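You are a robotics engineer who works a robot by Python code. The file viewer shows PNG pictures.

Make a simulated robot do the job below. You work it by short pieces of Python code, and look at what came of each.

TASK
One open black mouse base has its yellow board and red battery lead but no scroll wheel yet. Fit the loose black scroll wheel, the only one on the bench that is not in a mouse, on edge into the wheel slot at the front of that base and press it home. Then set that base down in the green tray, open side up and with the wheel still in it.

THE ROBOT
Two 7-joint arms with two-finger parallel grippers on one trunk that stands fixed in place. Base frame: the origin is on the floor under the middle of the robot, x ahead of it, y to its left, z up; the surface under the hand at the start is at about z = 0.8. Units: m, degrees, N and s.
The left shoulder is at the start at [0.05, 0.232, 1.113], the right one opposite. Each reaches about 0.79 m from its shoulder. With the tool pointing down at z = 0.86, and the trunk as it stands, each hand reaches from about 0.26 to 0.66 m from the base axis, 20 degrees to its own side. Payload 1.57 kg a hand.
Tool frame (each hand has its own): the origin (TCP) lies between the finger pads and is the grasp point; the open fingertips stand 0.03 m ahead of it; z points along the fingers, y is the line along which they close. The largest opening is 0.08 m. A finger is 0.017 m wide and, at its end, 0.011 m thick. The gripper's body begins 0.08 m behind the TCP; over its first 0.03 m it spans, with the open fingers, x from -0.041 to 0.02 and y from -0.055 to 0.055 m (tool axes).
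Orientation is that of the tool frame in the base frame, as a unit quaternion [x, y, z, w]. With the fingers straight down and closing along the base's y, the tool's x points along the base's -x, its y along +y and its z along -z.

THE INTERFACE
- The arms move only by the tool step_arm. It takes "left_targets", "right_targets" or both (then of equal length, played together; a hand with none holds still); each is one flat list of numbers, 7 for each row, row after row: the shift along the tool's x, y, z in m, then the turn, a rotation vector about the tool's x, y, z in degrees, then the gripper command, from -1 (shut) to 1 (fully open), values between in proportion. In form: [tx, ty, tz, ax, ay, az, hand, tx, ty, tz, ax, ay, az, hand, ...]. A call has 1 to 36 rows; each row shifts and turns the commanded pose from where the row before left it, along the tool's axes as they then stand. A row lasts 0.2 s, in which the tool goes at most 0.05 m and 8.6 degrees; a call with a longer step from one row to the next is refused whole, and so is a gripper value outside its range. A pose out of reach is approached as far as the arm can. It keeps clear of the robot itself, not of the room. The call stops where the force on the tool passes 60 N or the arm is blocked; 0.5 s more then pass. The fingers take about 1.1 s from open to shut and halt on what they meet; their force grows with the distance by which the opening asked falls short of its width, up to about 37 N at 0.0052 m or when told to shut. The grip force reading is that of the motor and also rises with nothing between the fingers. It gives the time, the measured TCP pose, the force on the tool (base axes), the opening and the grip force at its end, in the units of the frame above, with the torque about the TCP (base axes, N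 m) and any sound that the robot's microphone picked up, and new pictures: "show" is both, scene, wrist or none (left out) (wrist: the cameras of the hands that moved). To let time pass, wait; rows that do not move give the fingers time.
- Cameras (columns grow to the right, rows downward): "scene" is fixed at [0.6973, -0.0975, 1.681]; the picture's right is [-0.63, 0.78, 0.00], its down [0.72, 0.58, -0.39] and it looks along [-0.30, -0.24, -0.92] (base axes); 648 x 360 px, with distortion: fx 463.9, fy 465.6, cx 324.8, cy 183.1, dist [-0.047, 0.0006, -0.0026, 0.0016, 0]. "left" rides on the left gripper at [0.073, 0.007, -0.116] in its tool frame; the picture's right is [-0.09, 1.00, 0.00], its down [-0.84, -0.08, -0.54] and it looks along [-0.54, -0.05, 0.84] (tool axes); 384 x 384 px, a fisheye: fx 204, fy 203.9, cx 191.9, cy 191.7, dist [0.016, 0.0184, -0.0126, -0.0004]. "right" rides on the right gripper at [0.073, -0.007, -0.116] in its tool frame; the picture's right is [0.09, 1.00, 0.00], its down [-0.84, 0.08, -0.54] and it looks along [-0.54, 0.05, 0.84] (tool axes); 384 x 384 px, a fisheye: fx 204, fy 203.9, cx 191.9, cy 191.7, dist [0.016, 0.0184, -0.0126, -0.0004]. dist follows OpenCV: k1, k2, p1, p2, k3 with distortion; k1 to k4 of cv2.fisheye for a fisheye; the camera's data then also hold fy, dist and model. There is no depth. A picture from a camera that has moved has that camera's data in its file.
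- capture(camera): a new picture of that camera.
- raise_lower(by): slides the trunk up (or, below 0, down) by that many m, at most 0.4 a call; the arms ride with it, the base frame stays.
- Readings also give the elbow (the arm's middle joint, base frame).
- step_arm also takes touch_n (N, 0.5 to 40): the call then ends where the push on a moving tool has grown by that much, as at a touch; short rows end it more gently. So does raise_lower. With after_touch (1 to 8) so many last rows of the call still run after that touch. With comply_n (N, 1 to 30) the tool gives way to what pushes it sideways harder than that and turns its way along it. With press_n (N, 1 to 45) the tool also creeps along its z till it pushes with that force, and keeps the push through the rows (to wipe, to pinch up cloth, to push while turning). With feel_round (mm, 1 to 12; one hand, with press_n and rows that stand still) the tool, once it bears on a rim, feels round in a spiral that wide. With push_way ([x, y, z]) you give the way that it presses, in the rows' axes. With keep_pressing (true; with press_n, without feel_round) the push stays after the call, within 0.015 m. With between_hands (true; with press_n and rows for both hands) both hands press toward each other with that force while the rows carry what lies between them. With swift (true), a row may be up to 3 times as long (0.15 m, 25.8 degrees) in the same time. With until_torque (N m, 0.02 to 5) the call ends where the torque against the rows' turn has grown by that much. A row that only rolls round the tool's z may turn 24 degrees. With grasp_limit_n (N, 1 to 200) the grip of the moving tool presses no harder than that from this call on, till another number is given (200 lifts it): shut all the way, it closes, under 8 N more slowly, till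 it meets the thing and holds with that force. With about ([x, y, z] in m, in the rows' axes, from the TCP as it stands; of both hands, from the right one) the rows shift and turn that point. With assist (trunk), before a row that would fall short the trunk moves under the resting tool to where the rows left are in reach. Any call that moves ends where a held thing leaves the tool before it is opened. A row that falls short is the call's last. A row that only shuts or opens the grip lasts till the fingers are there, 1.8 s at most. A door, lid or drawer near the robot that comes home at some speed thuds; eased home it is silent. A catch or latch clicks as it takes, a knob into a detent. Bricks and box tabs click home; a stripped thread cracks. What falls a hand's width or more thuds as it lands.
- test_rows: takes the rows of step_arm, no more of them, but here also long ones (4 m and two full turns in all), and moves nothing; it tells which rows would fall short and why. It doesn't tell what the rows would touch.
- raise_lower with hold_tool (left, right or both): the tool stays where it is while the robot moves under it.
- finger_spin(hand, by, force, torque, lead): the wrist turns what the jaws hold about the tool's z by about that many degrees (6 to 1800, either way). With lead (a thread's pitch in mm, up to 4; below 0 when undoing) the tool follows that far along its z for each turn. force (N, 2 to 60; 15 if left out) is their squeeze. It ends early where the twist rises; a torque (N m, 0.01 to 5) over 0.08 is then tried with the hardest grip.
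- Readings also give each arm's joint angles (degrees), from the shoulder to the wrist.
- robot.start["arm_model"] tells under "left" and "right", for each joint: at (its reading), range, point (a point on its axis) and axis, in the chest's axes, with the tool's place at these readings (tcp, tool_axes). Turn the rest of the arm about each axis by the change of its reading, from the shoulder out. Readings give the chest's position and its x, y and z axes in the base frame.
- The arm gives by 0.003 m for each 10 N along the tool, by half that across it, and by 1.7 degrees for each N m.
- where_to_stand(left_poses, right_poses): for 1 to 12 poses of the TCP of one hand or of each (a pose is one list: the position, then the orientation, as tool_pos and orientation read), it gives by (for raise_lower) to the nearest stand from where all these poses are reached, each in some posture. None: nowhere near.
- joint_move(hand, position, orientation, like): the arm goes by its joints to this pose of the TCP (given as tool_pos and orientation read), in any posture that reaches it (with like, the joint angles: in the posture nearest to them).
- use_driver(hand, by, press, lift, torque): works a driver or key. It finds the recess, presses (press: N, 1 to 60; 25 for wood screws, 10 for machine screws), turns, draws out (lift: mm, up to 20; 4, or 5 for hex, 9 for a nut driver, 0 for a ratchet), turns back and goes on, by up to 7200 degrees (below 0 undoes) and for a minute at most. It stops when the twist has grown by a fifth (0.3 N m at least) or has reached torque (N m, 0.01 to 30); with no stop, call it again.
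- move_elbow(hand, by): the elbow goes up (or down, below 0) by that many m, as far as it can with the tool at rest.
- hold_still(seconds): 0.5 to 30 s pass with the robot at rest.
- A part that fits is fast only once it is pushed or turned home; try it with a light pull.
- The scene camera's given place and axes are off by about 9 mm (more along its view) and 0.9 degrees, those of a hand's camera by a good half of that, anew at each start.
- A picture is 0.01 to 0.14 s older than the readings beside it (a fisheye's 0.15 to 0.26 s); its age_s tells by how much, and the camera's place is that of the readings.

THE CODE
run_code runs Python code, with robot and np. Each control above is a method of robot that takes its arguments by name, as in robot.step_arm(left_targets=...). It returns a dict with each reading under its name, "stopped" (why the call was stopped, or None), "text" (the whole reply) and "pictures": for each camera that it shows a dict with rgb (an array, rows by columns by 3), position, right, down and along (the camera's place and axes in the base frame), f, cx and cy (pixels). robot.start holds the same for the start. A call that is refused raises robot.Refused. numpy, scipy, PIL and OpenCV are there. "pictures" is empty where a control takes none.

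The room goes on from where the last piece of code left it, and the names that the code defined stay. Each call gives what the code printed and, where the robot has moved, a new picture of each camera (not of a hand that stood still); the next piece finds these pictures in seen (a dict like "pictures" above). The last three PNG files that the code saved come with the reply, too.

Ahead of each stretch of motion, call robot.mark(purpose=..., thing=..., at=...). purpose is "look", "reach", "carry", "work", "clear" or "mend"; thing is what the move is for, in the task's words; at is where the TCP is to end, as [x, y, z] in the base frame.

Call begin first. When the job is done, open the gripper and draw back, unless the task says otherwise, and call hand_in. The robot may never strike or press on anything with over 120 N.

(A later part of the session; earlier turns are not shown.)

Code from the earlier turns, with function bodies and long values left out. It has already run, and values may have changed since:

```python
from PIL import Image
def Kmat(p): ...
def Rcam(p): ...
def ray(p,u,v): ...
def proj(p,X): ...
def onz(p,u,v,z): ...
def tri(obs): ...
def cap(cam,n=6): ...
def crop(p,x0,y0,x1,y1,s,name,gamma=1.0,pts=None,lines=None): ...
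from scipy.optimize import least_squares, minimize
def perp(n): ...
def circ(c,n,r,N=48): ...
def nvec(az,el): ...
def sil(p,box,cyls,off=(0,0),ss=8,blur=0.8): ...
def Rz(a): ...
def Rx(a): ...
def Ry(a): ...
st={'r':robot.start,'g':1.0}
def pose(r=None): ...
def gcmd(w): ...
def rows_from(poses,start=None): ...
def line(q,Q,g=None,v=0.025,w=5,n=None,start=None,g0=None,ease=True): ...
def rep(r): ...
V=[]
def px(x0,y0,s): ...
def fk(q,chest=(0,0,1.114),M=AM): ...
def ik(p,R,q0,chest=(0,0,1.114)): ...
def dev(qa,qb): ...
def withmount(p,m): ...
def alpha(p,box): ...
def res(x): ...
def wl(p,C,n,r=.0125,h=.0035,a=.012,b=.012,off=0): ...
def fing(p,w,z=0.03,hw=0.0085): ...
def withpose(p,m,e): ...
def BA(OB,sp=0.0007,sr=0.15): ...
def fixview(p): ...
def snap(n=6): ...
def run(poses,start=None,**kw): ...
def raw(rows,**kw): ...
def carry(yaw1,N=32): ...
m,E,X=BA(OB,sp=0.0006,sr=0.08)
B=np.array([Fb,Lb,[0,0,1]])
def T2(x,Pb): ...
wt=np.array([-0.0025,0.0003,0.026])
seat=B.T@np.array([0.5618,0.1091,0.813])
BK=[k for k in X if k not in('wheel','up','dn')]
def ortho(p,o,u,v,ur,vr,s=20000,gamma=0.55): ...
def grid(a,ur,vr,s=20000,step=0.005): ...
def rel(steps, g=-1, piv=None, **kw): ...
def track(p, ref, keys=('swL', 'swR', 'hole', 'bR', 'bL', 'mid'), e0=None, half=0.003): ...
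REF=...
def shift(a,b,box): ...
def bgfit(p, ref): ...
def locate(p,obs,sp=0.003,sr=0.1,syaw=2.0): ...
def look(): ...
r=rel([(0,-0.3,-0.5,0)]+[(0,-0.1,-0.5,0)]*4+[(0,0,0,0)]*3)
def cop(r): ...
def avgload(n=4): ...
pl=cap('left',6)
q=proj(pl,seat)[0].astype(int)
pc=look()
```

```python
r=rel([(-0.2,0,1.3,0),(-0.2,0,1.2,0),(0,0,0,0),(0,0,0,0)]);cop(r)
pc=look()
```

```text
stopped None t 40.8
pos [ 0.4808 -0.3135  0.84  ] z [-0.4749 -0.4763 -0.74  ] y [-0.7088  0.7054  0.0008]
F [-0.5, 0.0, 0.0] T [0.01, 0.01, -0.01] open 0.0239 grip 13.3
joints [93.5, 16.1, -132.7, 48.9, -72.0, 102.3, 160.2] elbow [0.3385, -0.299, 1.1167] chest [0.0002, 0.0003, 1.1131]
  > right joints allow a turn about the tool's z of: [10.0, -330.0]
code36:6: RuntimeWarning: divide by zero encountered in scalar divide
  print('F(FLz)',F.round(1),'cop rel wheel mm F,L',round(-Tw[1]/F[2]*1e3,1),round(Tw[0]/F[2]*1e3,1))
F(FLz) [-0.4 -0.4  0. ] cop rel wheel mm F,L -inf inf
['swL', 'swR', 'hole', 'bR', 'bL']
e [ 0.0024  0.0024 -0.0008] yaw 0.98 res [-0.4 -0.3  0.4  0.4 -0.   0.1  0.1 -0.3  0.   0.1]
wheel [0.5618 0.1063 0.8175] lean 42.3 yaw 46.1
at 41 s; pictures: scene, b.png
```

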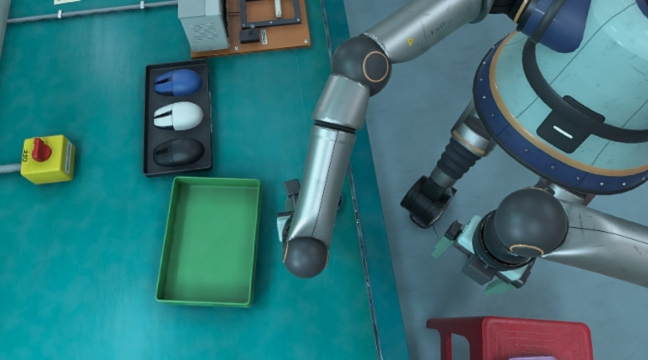

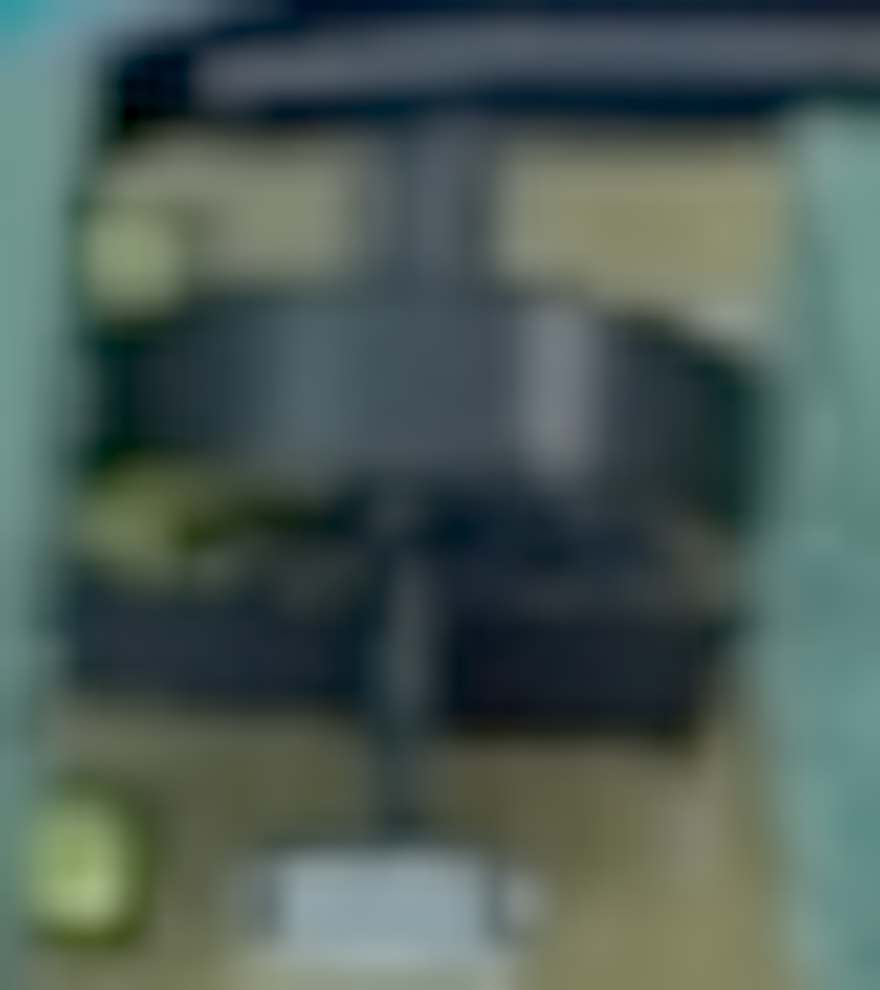

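```python
g=gcmd(0.028)
r=rel([(0.1,0.1,-0.8,0),(0,0,0,0),(0,0,0,0,g),(0,0,0,0,g)])
pc=look()
```

```text
stopped None t 41.7
pos [ 0.4805 -0.3127  0.8379] z [-0.4755 -0.4783 -0.7383] y [-0.7091  0.7051 -0.0002]
F [0.2, 0.2, -0.4] T [0.04, 0.01, 0.01] open 0.0277 grip 0.1
joints [93.3, 16.1, -132.7, 48.8, -72.0, 102.2, 160.2] elbow [0.3373, -0.2958, 1.1163] chest [0.0002, 0.0003, 1.1132]
  > right joints allow a turn about the tool's z of: [10.0, -330.0]
['swL', 'hole', 'bR', 'bL']
e [0.003  0.0028 0.0003] yaw 1.42 res [-0.3  0.1  0.2  0.1  0.1  0.1  0.1 -0.2]
wheel [0.5618 0.1066 0.8176] lean 42.4 yaw 46.6
at 42 s; pictures: scene, right, b.png
```

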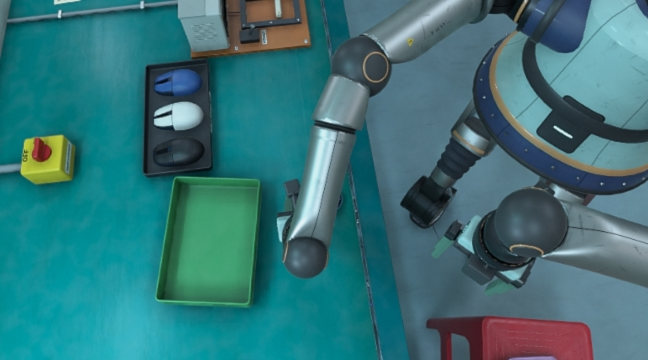

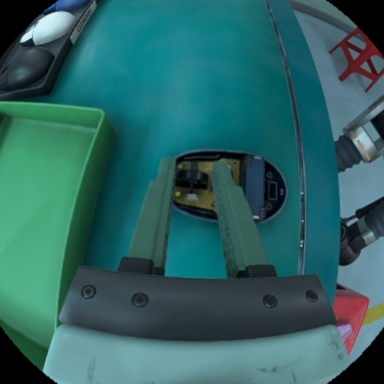

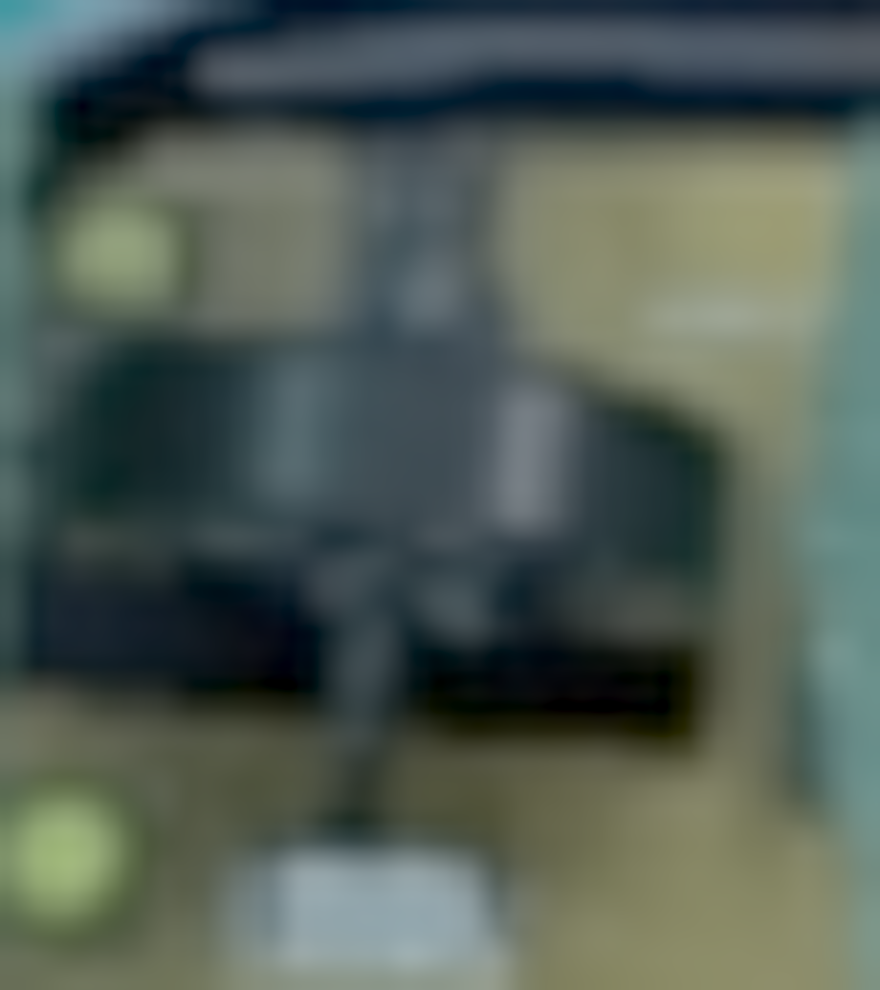

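```python
fb=px(175,155,22)
pc=locate(V[-1],dict(swL=fb(66,856),swR=fb(122,253),enc=fb(380,908),slotL=fb(708,752),**{k:proj(pc,X[k])[0] for k in ('hole','bR','bL')}))
print(B@(pc['tool'][0]+pc['tool'][1]@wt))
for z in (0.8127,0.8145): print(B@onz(pc,*fb(392,490),z))
print(B@onz(pc,*fb(352,835),0.8127),B@onz(pc,*fb(425,290),0.8127))
c=onz(pc,*fb(392,490),0.8127)
def box(p,c,hs):
    L=[]
    for z in (-1,1): L.append((proj(p,np.array([B.T@(np.array(c)+np.array(hs)*[a,b,z]) for a,b in [(-1,-1),(1,-1),(1,1),(-1,1),(-1,-1)]])),(0,255,255)))
    return L
crop(pc,172,153,216,203,20,'a.png',0.55,lines=wl(pc,c,nvec(42,0),r=.0118,h=.003,a=.0142,b=.0107)+box(pc,[.5618,.1237,.8149],[.0049,.0019,.0022]))
```

```text
e [ 0.0028  0.0026 -0.    ] yaw 1.24 res [-0.1 -0.2  0.3 -0.   0.   0.5 -0.4 -0.2 -0.   0.   0.1 -0.1  0.2 -0. ]
[0.5618 0.1064 0.8173]
[0.5625 0.1076 0.8127]
[0.5626 0.108  0.8145]
[0.5628 0.1202 0.8127] [0.562  0.1001 0.8127]
at 42 s; pictures: a.png
```

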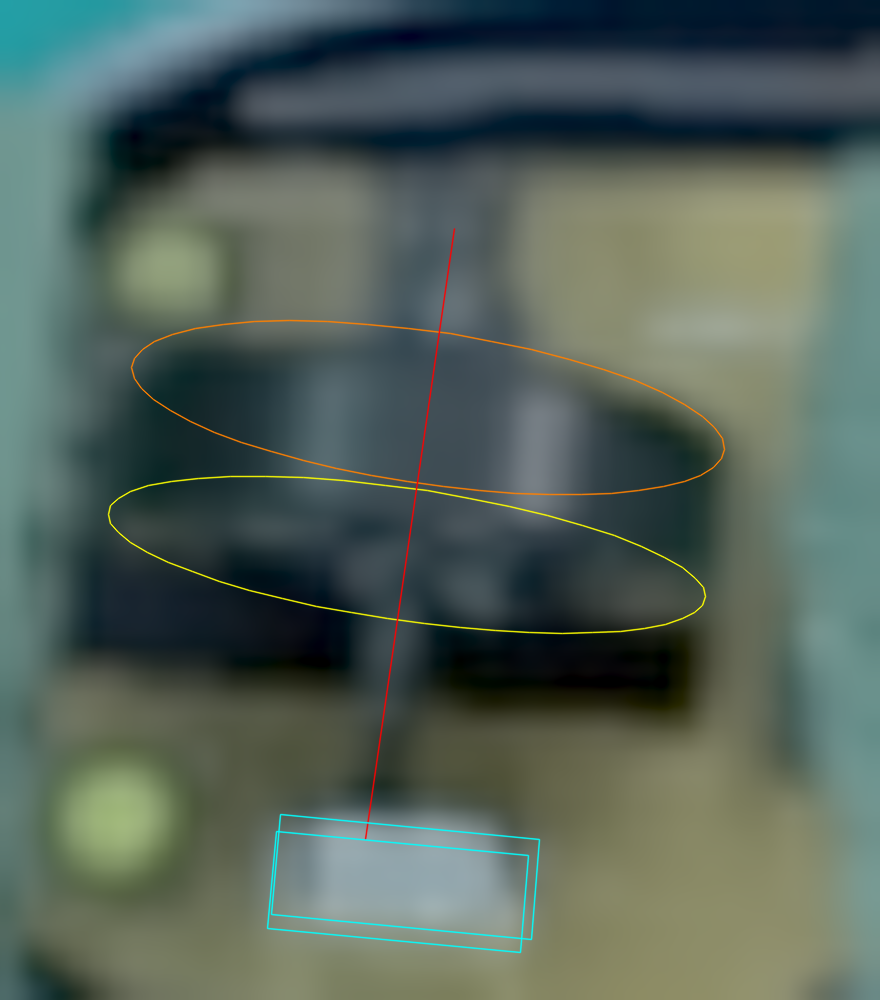

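```python
r=rel([(0,0,0,0,-1),(0,0,0,0,-1)],grasp_limit_n=14)
pc=look()
crop(pc,160,130,300,230,8,'a.png',0.7,pts=proj(pc,np.array([X[k] for k in BK])))
```

```text
stopped None t 43.0
pos [ 0.4806 -0.3128  0.8381] z [-0.4763 -0.4767 -0.7388] y [-0.7086  0.7056  0.0015]
F [-0.7, 0.7, -0.5] T [0.01, 0.04, -0.01] open 0.024 grip 11.0
joints [93.4, 16.1, -132.7, 48.8, -72.0, 102.2, 160.2] elbow [0.3361, -0.2989, 1.1132] chest [0.0002, 0.0003, 1.1132]
  > right joints allow a turn about the tool's z of: [10.0, -330.0]
['swL', 'swR', 'hole', 'bR', 'bL']
e [ 0.0027  0.0028 -0.0004] yaw 1.41 res [-0.3  0.1  0.3  0.1 -0.  -0.1  0.   0.1  0.1 -0.1]
wheel [0.5616 0.1065 0.8172] lean 42.4 yaw 46.6
at 43 s; pictures: scene, right, b.png, a.png
```

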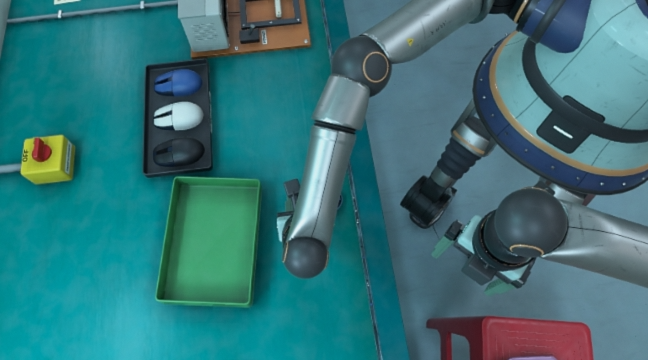

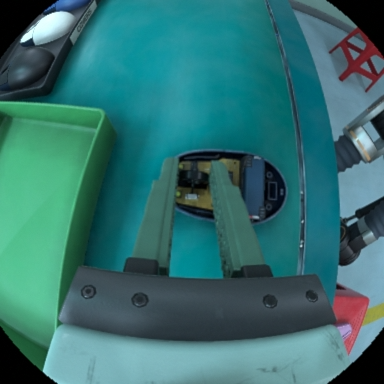

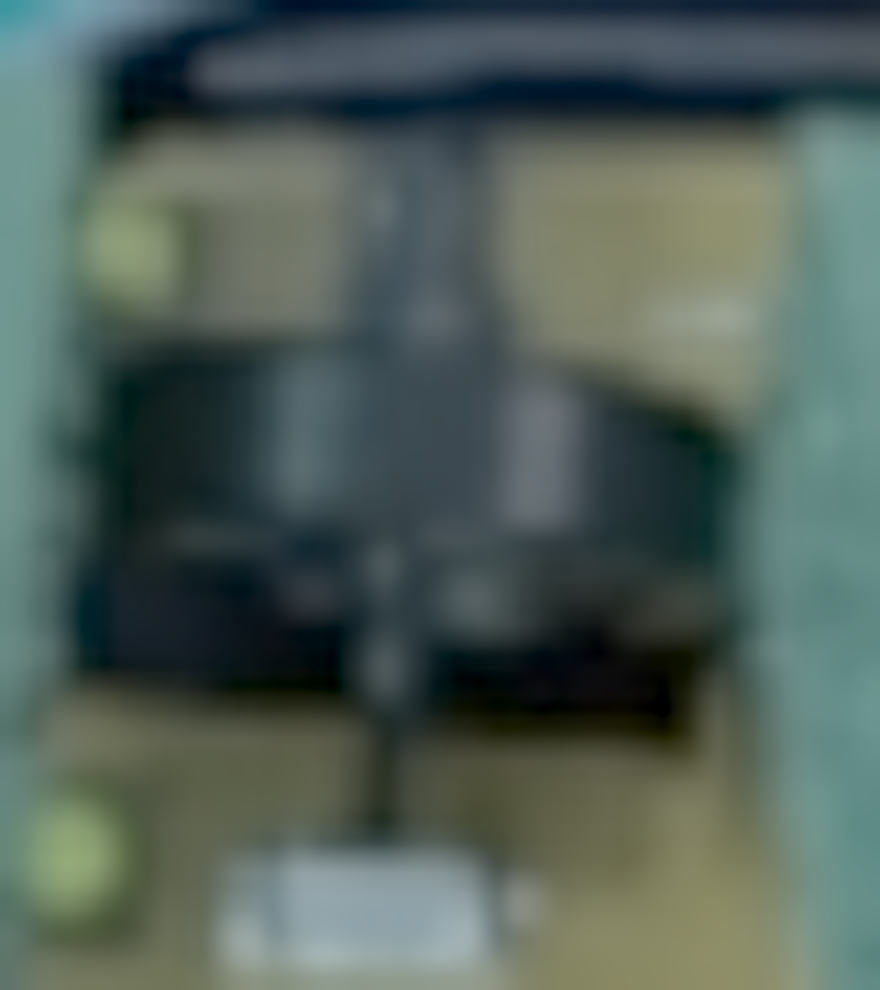

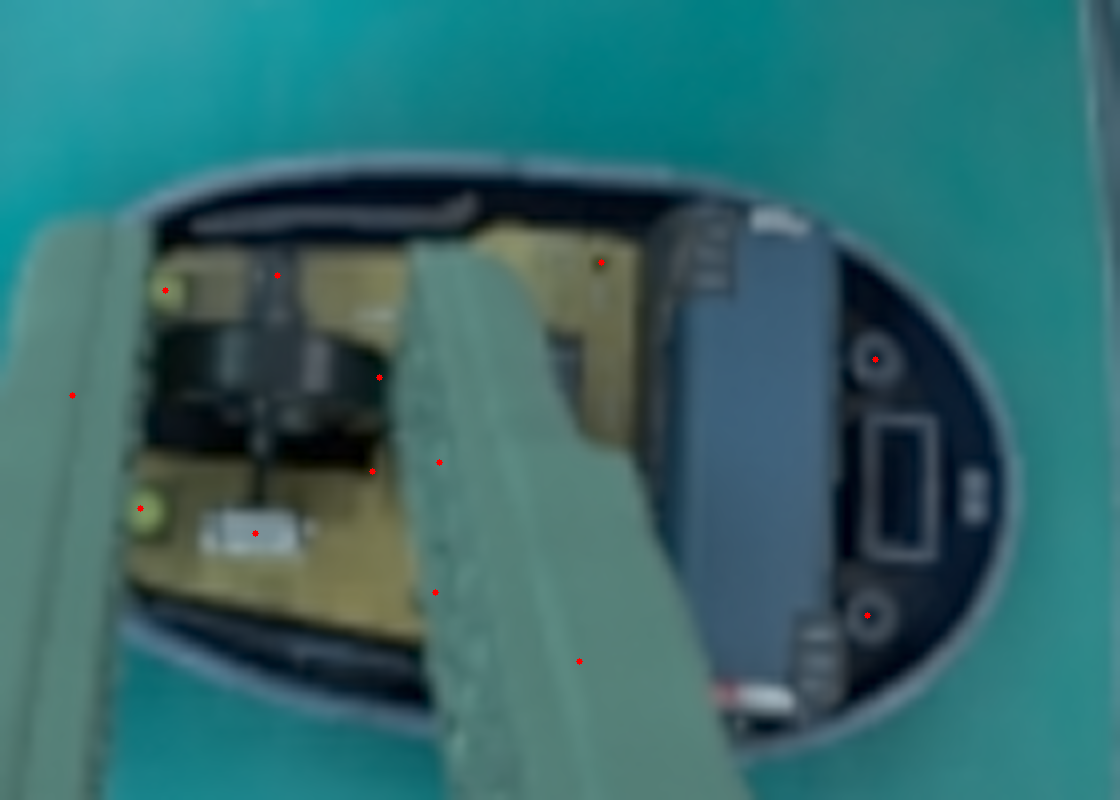

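```python
r=rel([(0,0.8,0,0)]*4+[(0,0,0,0)])
st['e']=st['e']-np.r_[0.001,0.001,0,0,0,0]
pc=look()
crop(pc,160,130,300,230,8,'a.png',0.7,pts=proj(pc,np.array([X[k] for k in BK])))
```

```text
stopped None t 44.2
pos [ 0.4827 -0.3122  0.8375] z [-0.479  -0.4816 -0.7339] y [-0.7095  0.7047  0.0005]
F [-0.7, 0.0, 1.7] T [-0.03, 0.09, 0.0] open 0.024 grip 11.3
joints [92.8, 15.2, -132.7, 47.1, -72.0, 102.7, 159.6] elbow [0.3374, -0.2968, 1.1143] chest [-0.0, 0.0003, 1.1132]
  > right joints allow a turn about the tool's z of: [10.0, -330.0]
['swL', 'swR', 'hole', 'bR', 'bL']
e [0.001  0.0016 0.0001] yaw 0.61 res [-0.   0.3 -0.1 -0.4  0.   0.1  0.   0.   0.  -0.1]
wheel [0.5616 0.1066 0.8171] lean 42.7 yaw 45.7
at 44 s; pictures: scene, b.png, a.png
```

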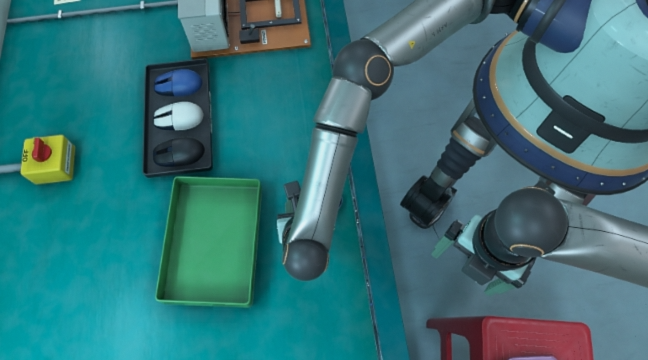

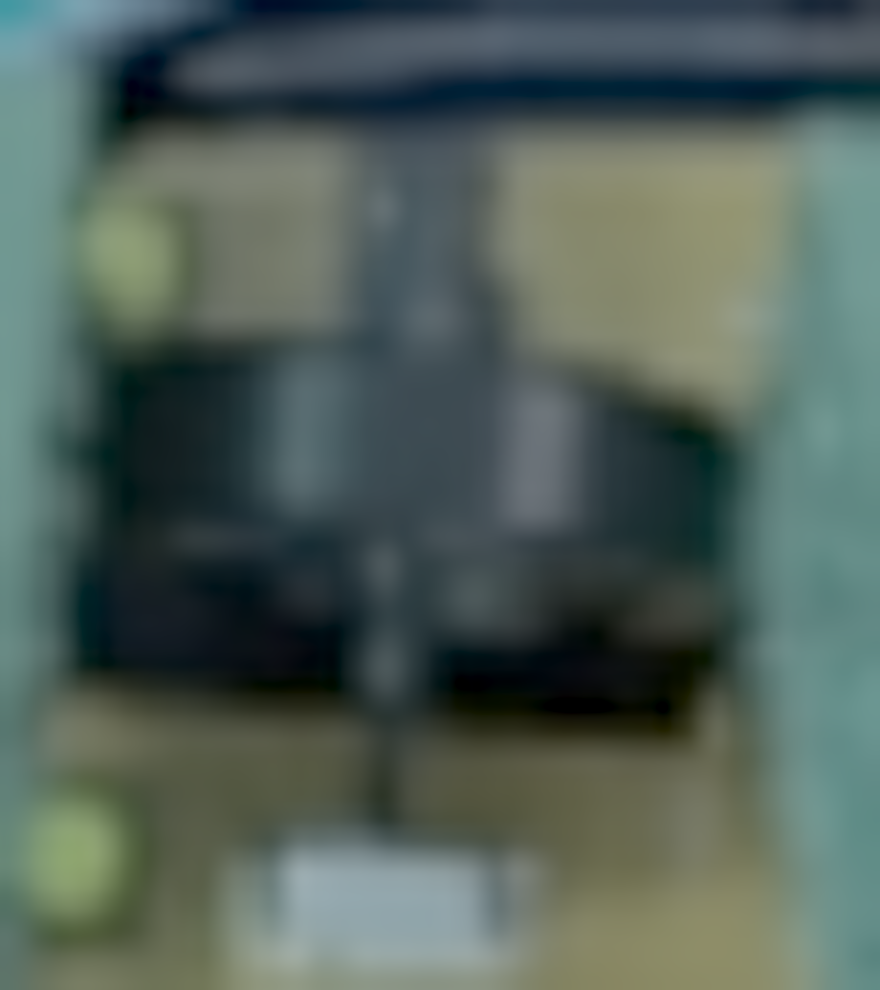

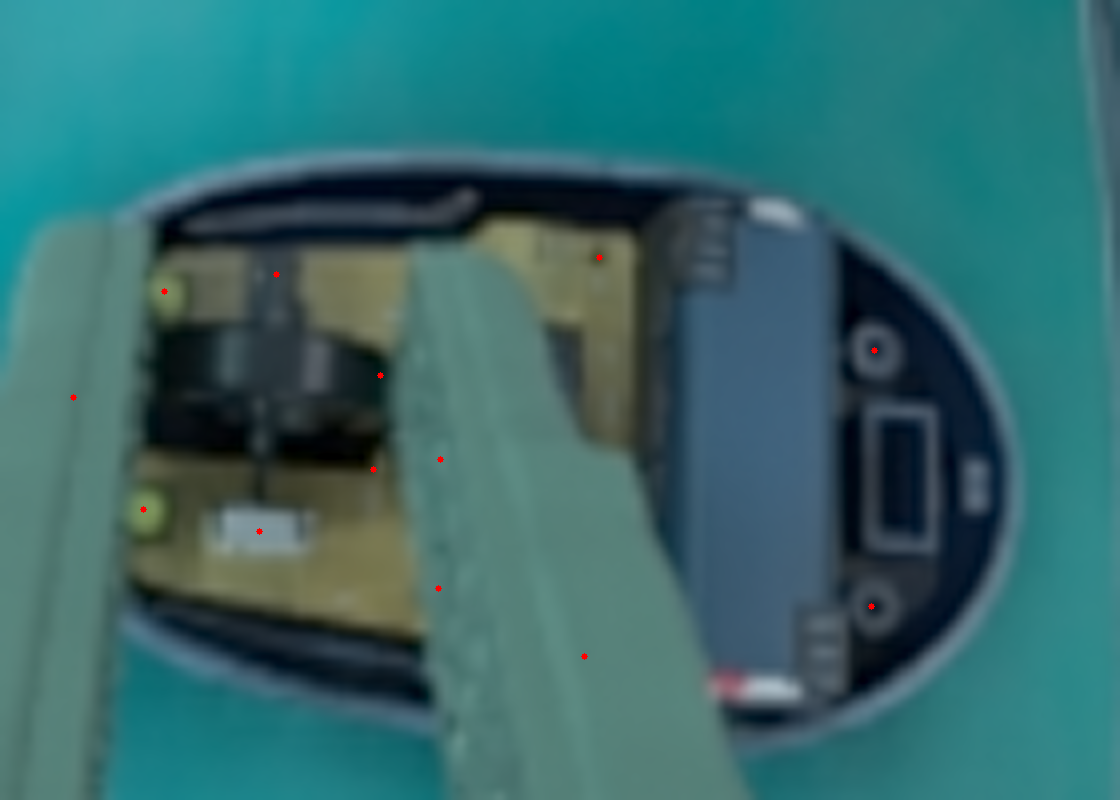

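```python
wt0=wt.copy()
tp,TR=pc['tool'];wt=TR.T@(onz(pc,*fb(408,490),0.813)-tp);print(wt,B@(tp+TR@wt))
dn=TR.T@np.array([0,0,-1.])
r=raw([[0,0,0,0,0,0,-1]]*9,press_n=15,push_way=[float(x) for x in dn],grasp_limit_n=26);cop(r)
pc=look()
```

```text
[-0.0062  0.0001  0.0281] [0.5618 0.1078 0.813 ]
stopped None t 46.2
pos [ 0.4827 -0.3121  0.8374] z [-0.4805 -0.4842 -0.7312] y [-0.7066  0.7076 -0.0043]
F [-2.8, -1.7, 14.4] T [-0.22, 0.23, 0.01] open 0.0237 grip 21.0
joints [92.4, 14.8, -132.7, 46.3, -72.2, 103.0, 159.4] elbow [0.3385, -0.2935, 1.112] chest [-0.0012, 0.0006, 1.1127]
  > right joints allow a turn about the tool's z of: [10.0, -330.0]
F(FLz) [-0.8 -3.2 14.4] cop rel wheel mm F,L 0.8 -1.9
['swL', 'swR', 'hole', 'bR', 'bL']
e [0.0008 0.0022 0.    ] yaw 0.66 res [-0.2  0.1  0.1 -0.1  0.1 -0.  -0.1 -0.   0.1  0. ]
wheel [0.5618 0.1079 0.8126] lean 43.1 yaw 45.6
at 46 s; pictures: scene, b.png
```

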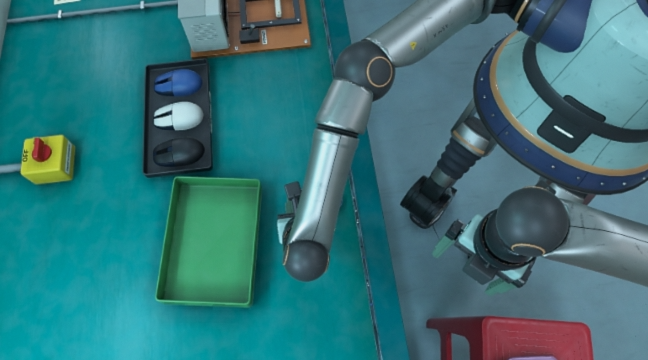

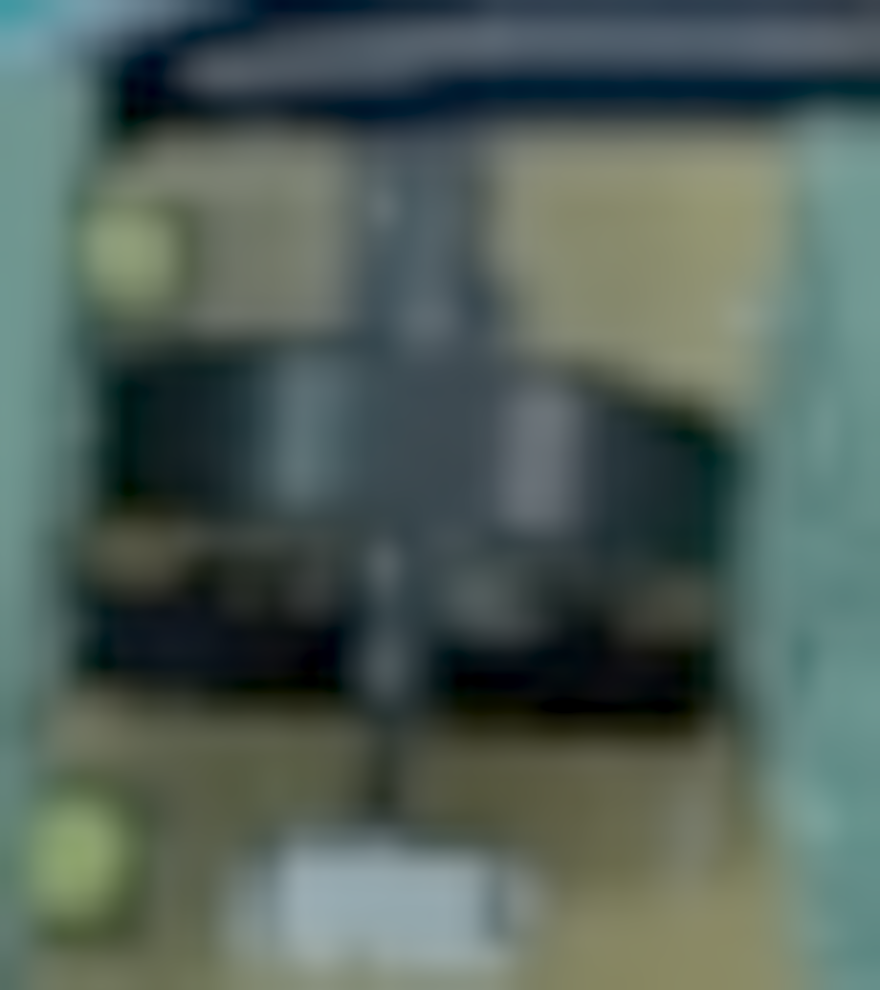

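```python
r=raw([[0,0,0,0,0,0,-1]]*6,press_n=23,push_way=[float(x) for x in dn]);cop(r)
pc=look();Image.open('b.png').save('a.png')
```

```text
stopped None t 47.7
pos [ 0.4833 -0.3122  0.8366] z [-0.4843 -0.4855 -0.7278] y [-0.703   0.7112 -0.0066]
F [-4.6, -1.3, 24.9] T [-0.32, 0.31, -0.05] open 0.0238 grip 21.1
joints [91.9, 14.5, -132.7, 45.4, -72.3, 103.2, 159.3] elbow [0.3419, -0.288, 1.1098] chest [-0.0025, 0.0005, 1.1148]
  > right joints allow a turn about the tool's z of: [10.0, -330.0]
F(FLz) [-2.3 -4.2 24.9] cop rel wheel mm F,L 2.6 1.1
['swL', 'swR', 'hole', 'bR', 'bL', 'mid']
e [-0.      0.0009 -0.0006] yaw 0.28 res [-0.1  0.  -0.1 -0.1 -0.1  0.2 -0.1  0.   0.2 -0.1  0.2 -0.1]
wheel [0.5617 0.1079 0.811 ] lean 43.1 yaw 45.1
at 50 s; pictures: scene, b.png, a.png
```

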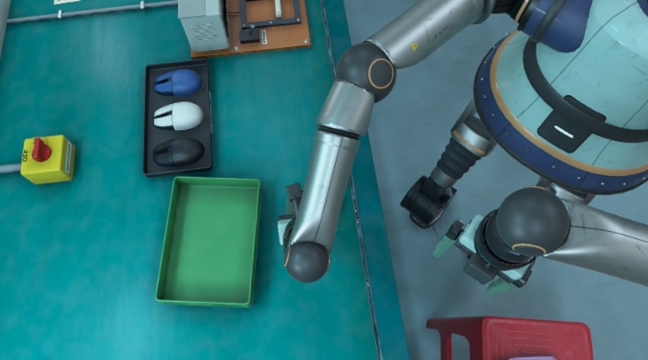

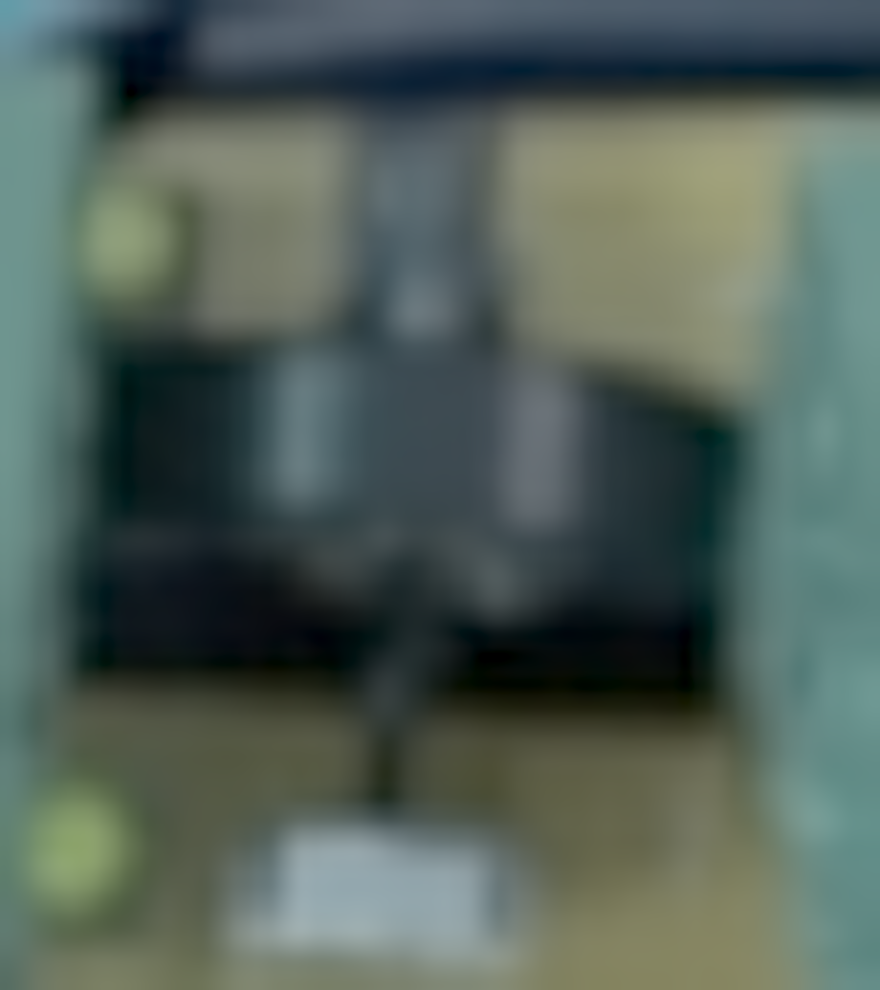

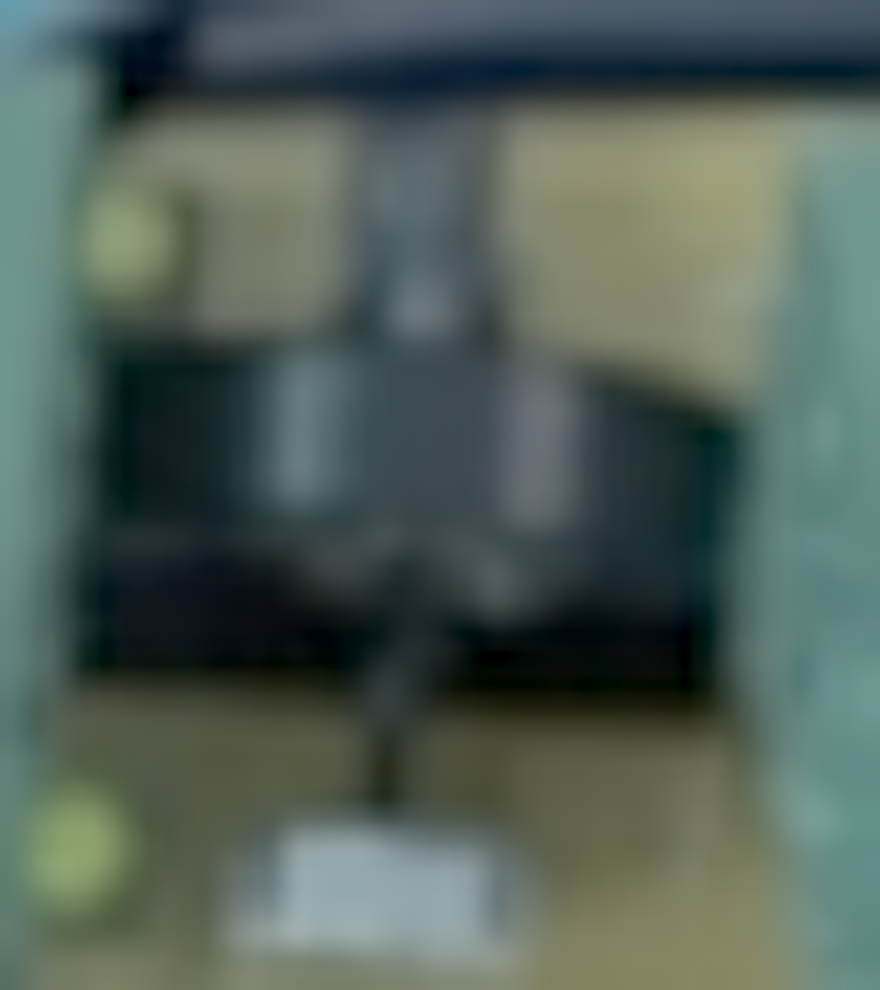

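```python
r=rel([(0,-0.1,2.0,0)]*4+[(0,0,0,0)]*2);cop(r)
```

```text
stopped None t 51.0
pos [ 0.4832 -0.3114  0.8378] z [-0.4734 -0.4799 -0.7386] y [-0.7073  0.7069 -0.006 ]
F [1.1, -0.7, 4.9] T [-0.18, -0.08, 0.04] open 0.0237 grip 21.2
joints [92.6, 15.0, -132.5, 46.8, -72.3, 102.5, 159.8] elbow [0.3381, -0.2944, 1.1114] chest [-0.0014, -0.0003, 1.1138]
  > right joints allow a turn about the tool's z of: [10.0, -330.0]
F(FLz) [1.3 0.3 4.9] cop rel wheel mm F,L 30.9 -1.4
at 51 s; pictures: scene
```

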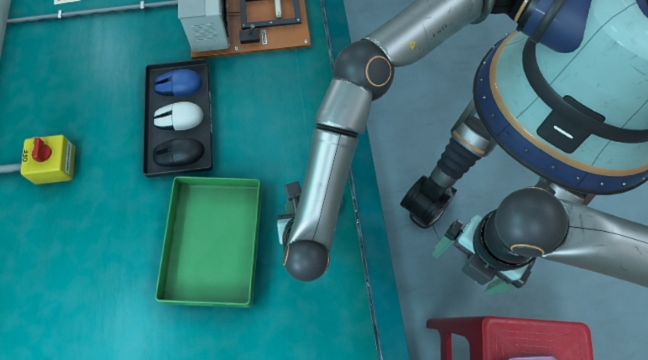

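```python
pa=look();Image.open('b.png').save('a.png');la=cap('left',6)
r=rel([(0,0,1.5,0)]*4+[(0,0,0,0)]*3);cop(r)
pc=look();lb=cap('left',6)
a=crop(V[-2],160,130,300,230,7,'c.png',0.7);b=crop(V[-1],160,130,300,230,7,'c.png',0.7)
Image.fromarray(np.vstack([a,b])).save('c.png')
```

```text
['swL', 'swR', 'hole', 'bR', 'bL', 'mid']
e [ 0.0001  0.001  -0.0005] yaw 0.98 res [-0.2 -0.4  0.4 -0.1 -0.5  0.5  0.3 -0.1  0.3 -0.1 -0.3  0.3]
wheel [0.562  0.1083 0.8108] lean 42.4 yaw 46.0
stopped None t 52.5
pos [ 0.4834 -0.3091  0.8396] z [-0.48   -0.4736 -0.7384] y [-0.7062  0.708   0.005 ]
F [0.4, 0.4, -0.4] T [-0.04, 0.02, 0.03] open 0.0237 grip 21.0
joints [93.1, 15.4, -132.3, 47.3, -71.9, 102.9, 159.6] elbow [0.3376, -0.2944, 1.116] chest [-0.0011, -0.0005, 1.1139]
  > right joints allow a turn about the tool's z of: [10.0, -330.0]
F(FLz) [ 0.   0.6 -0.4] cop rel wheel mm F,L -35.2 155.8
['swL', 'hole', 'bR', 'bL']
e [-0.0007 -0.0005  0.0009] yaw 1.24 res [-0.3 -0.   0.1  0.1 -0.  -0.   0.3 -0.1]
wheel [0.5613 0.1081 0.8154] lean 42.4 yaw 46.2
at 53 s; pictures: scene, right, a.png, b.png, c.png
```

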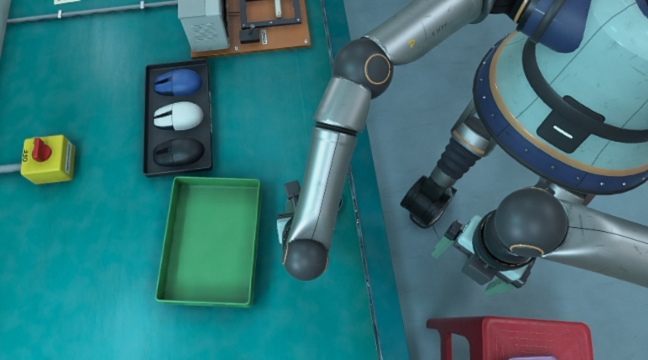

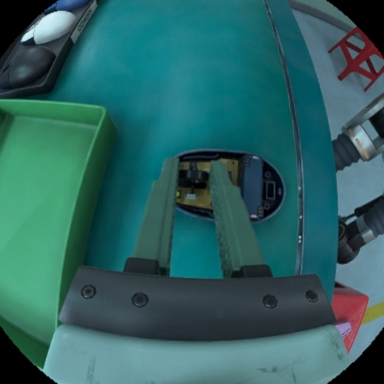

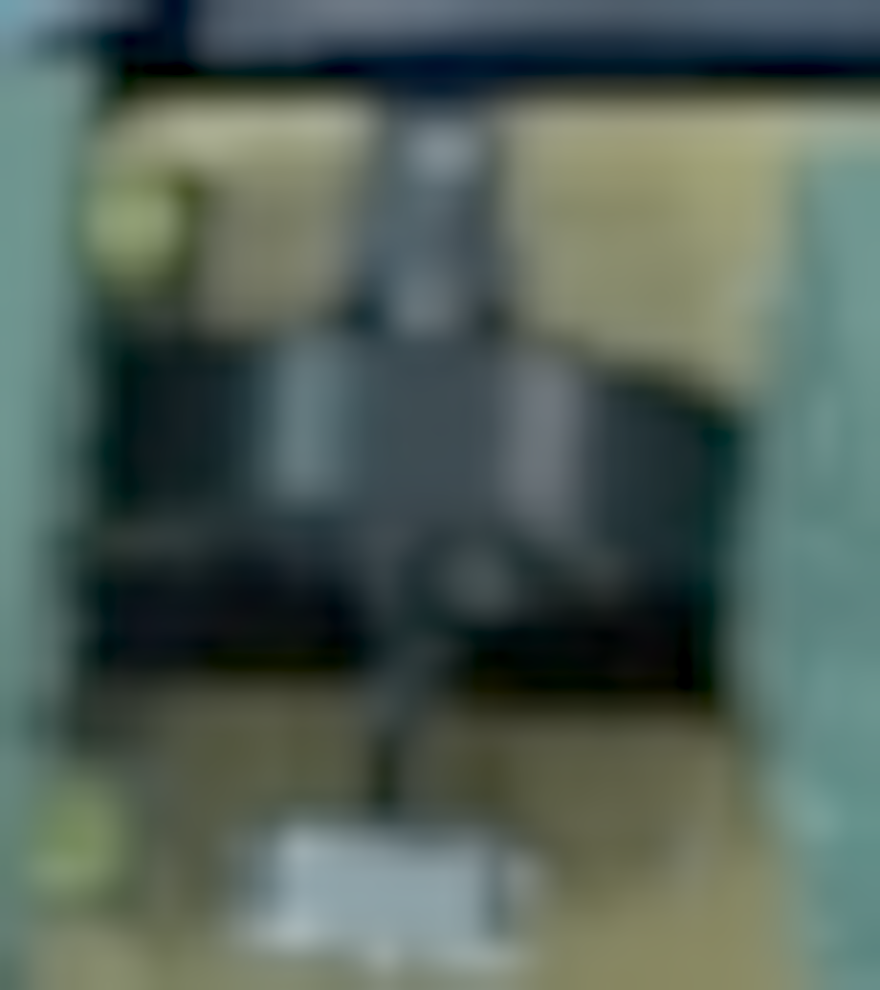

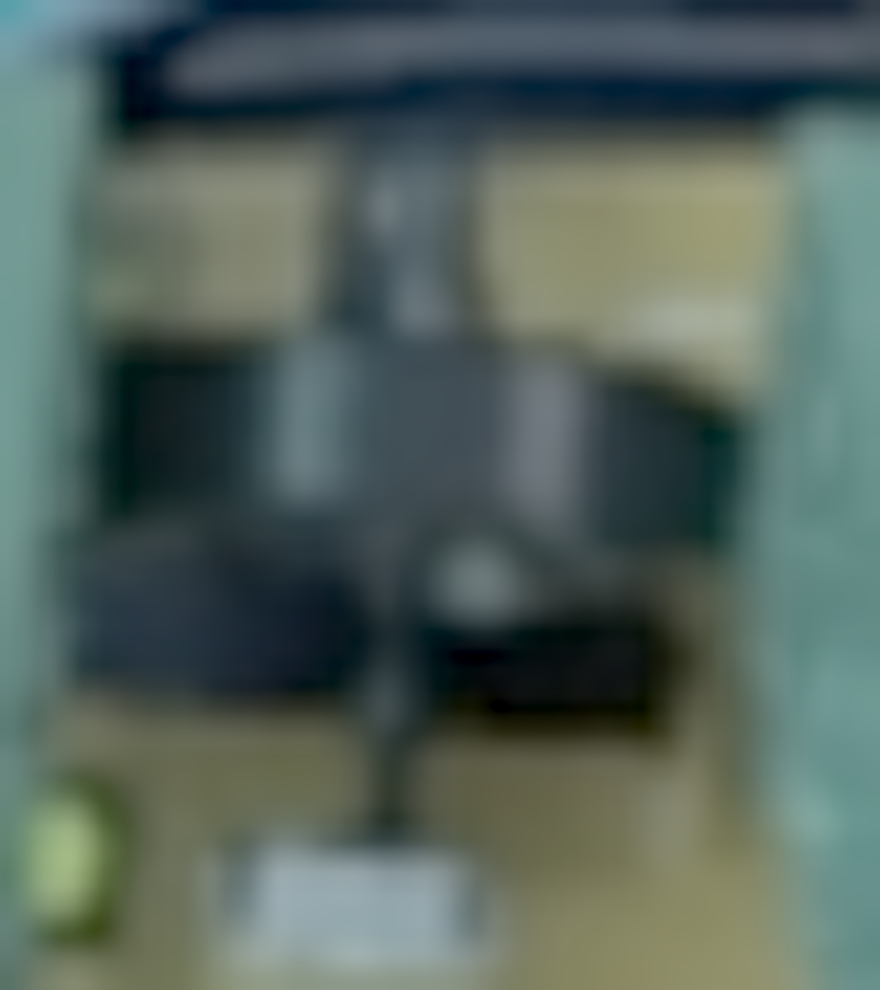

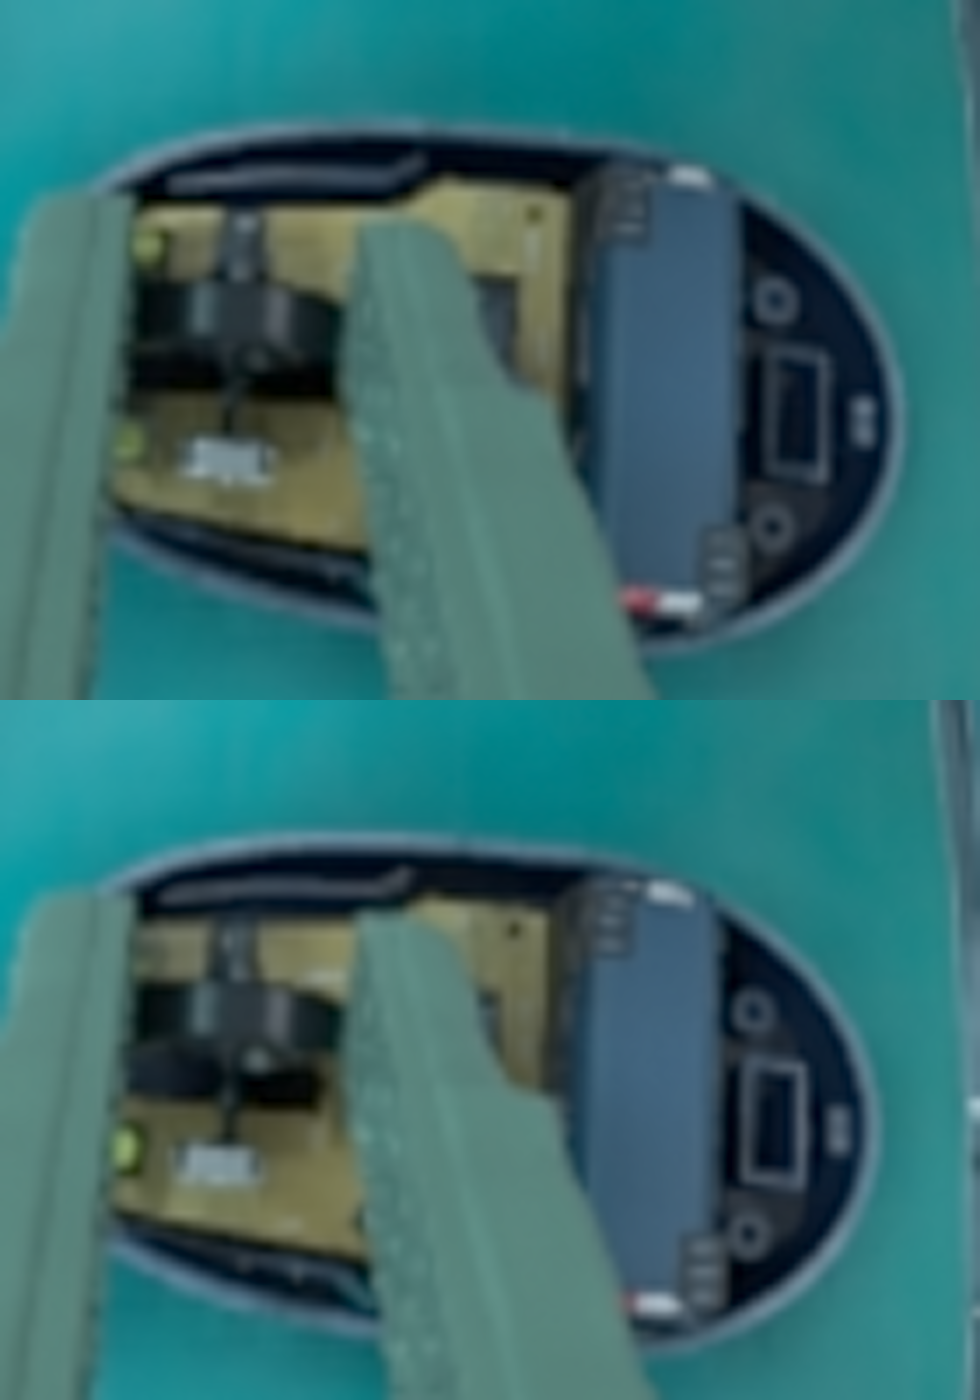

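```python
r=rel([(0.8,0.5,0,0),(0,0.8,0,0)]+[(0,0.8,-0.3,0)]*5+[(0,0,0,0)],touch_n=2);cop(r)
st['e']=st['e']-np.r_[0.003,0.003,0,0,0,0.03]
pc=look()
crop(pc,160,130,300,230,8,'a.png',0.7,pts=proj(pc,np.array([X[k] for k in BK])))
```

```text
stopped None t 54.4
pos [ 0.4871 -0.3084  0.8402] z [-0.4785 -0.4727 -0.74  ] y [-0.7059  0.7083  0.004 ]
F [-0.5, -0.5, 0.7] T [-0.01, 0.01, 0.0] open 0.0237 grip 21.1
joints [92.2, 14.3, -132.2, 45.1, -72.0, 103.2, 158.8] elbow [0.3406, -0.2918, 1.1141] chest [-0.0012, -0.0005, 1.1139]
  > right joints allow a turn about the tool's z of: [10.0, -330.0]
  > heard: snap
F(FLz) [-0.  -0.7  0.7] cop rel wheel mm F,L 0.2 19.4
['swL', 'swR', 'hole', 'bR', 'bL', 'mid']
e [-0.0017 -0.001  -0.0001] yaw -0.21 res [-0.1  0.   0.  -0.2 -0.1  0.  -0.1 -0.   0.2  0.   0.1  0.1]
wheel [0.5616 0.1102 0.8138] lean 42.3 yaw 44.7
at 54 s; pictures: scene, right, b.png, a.png
```

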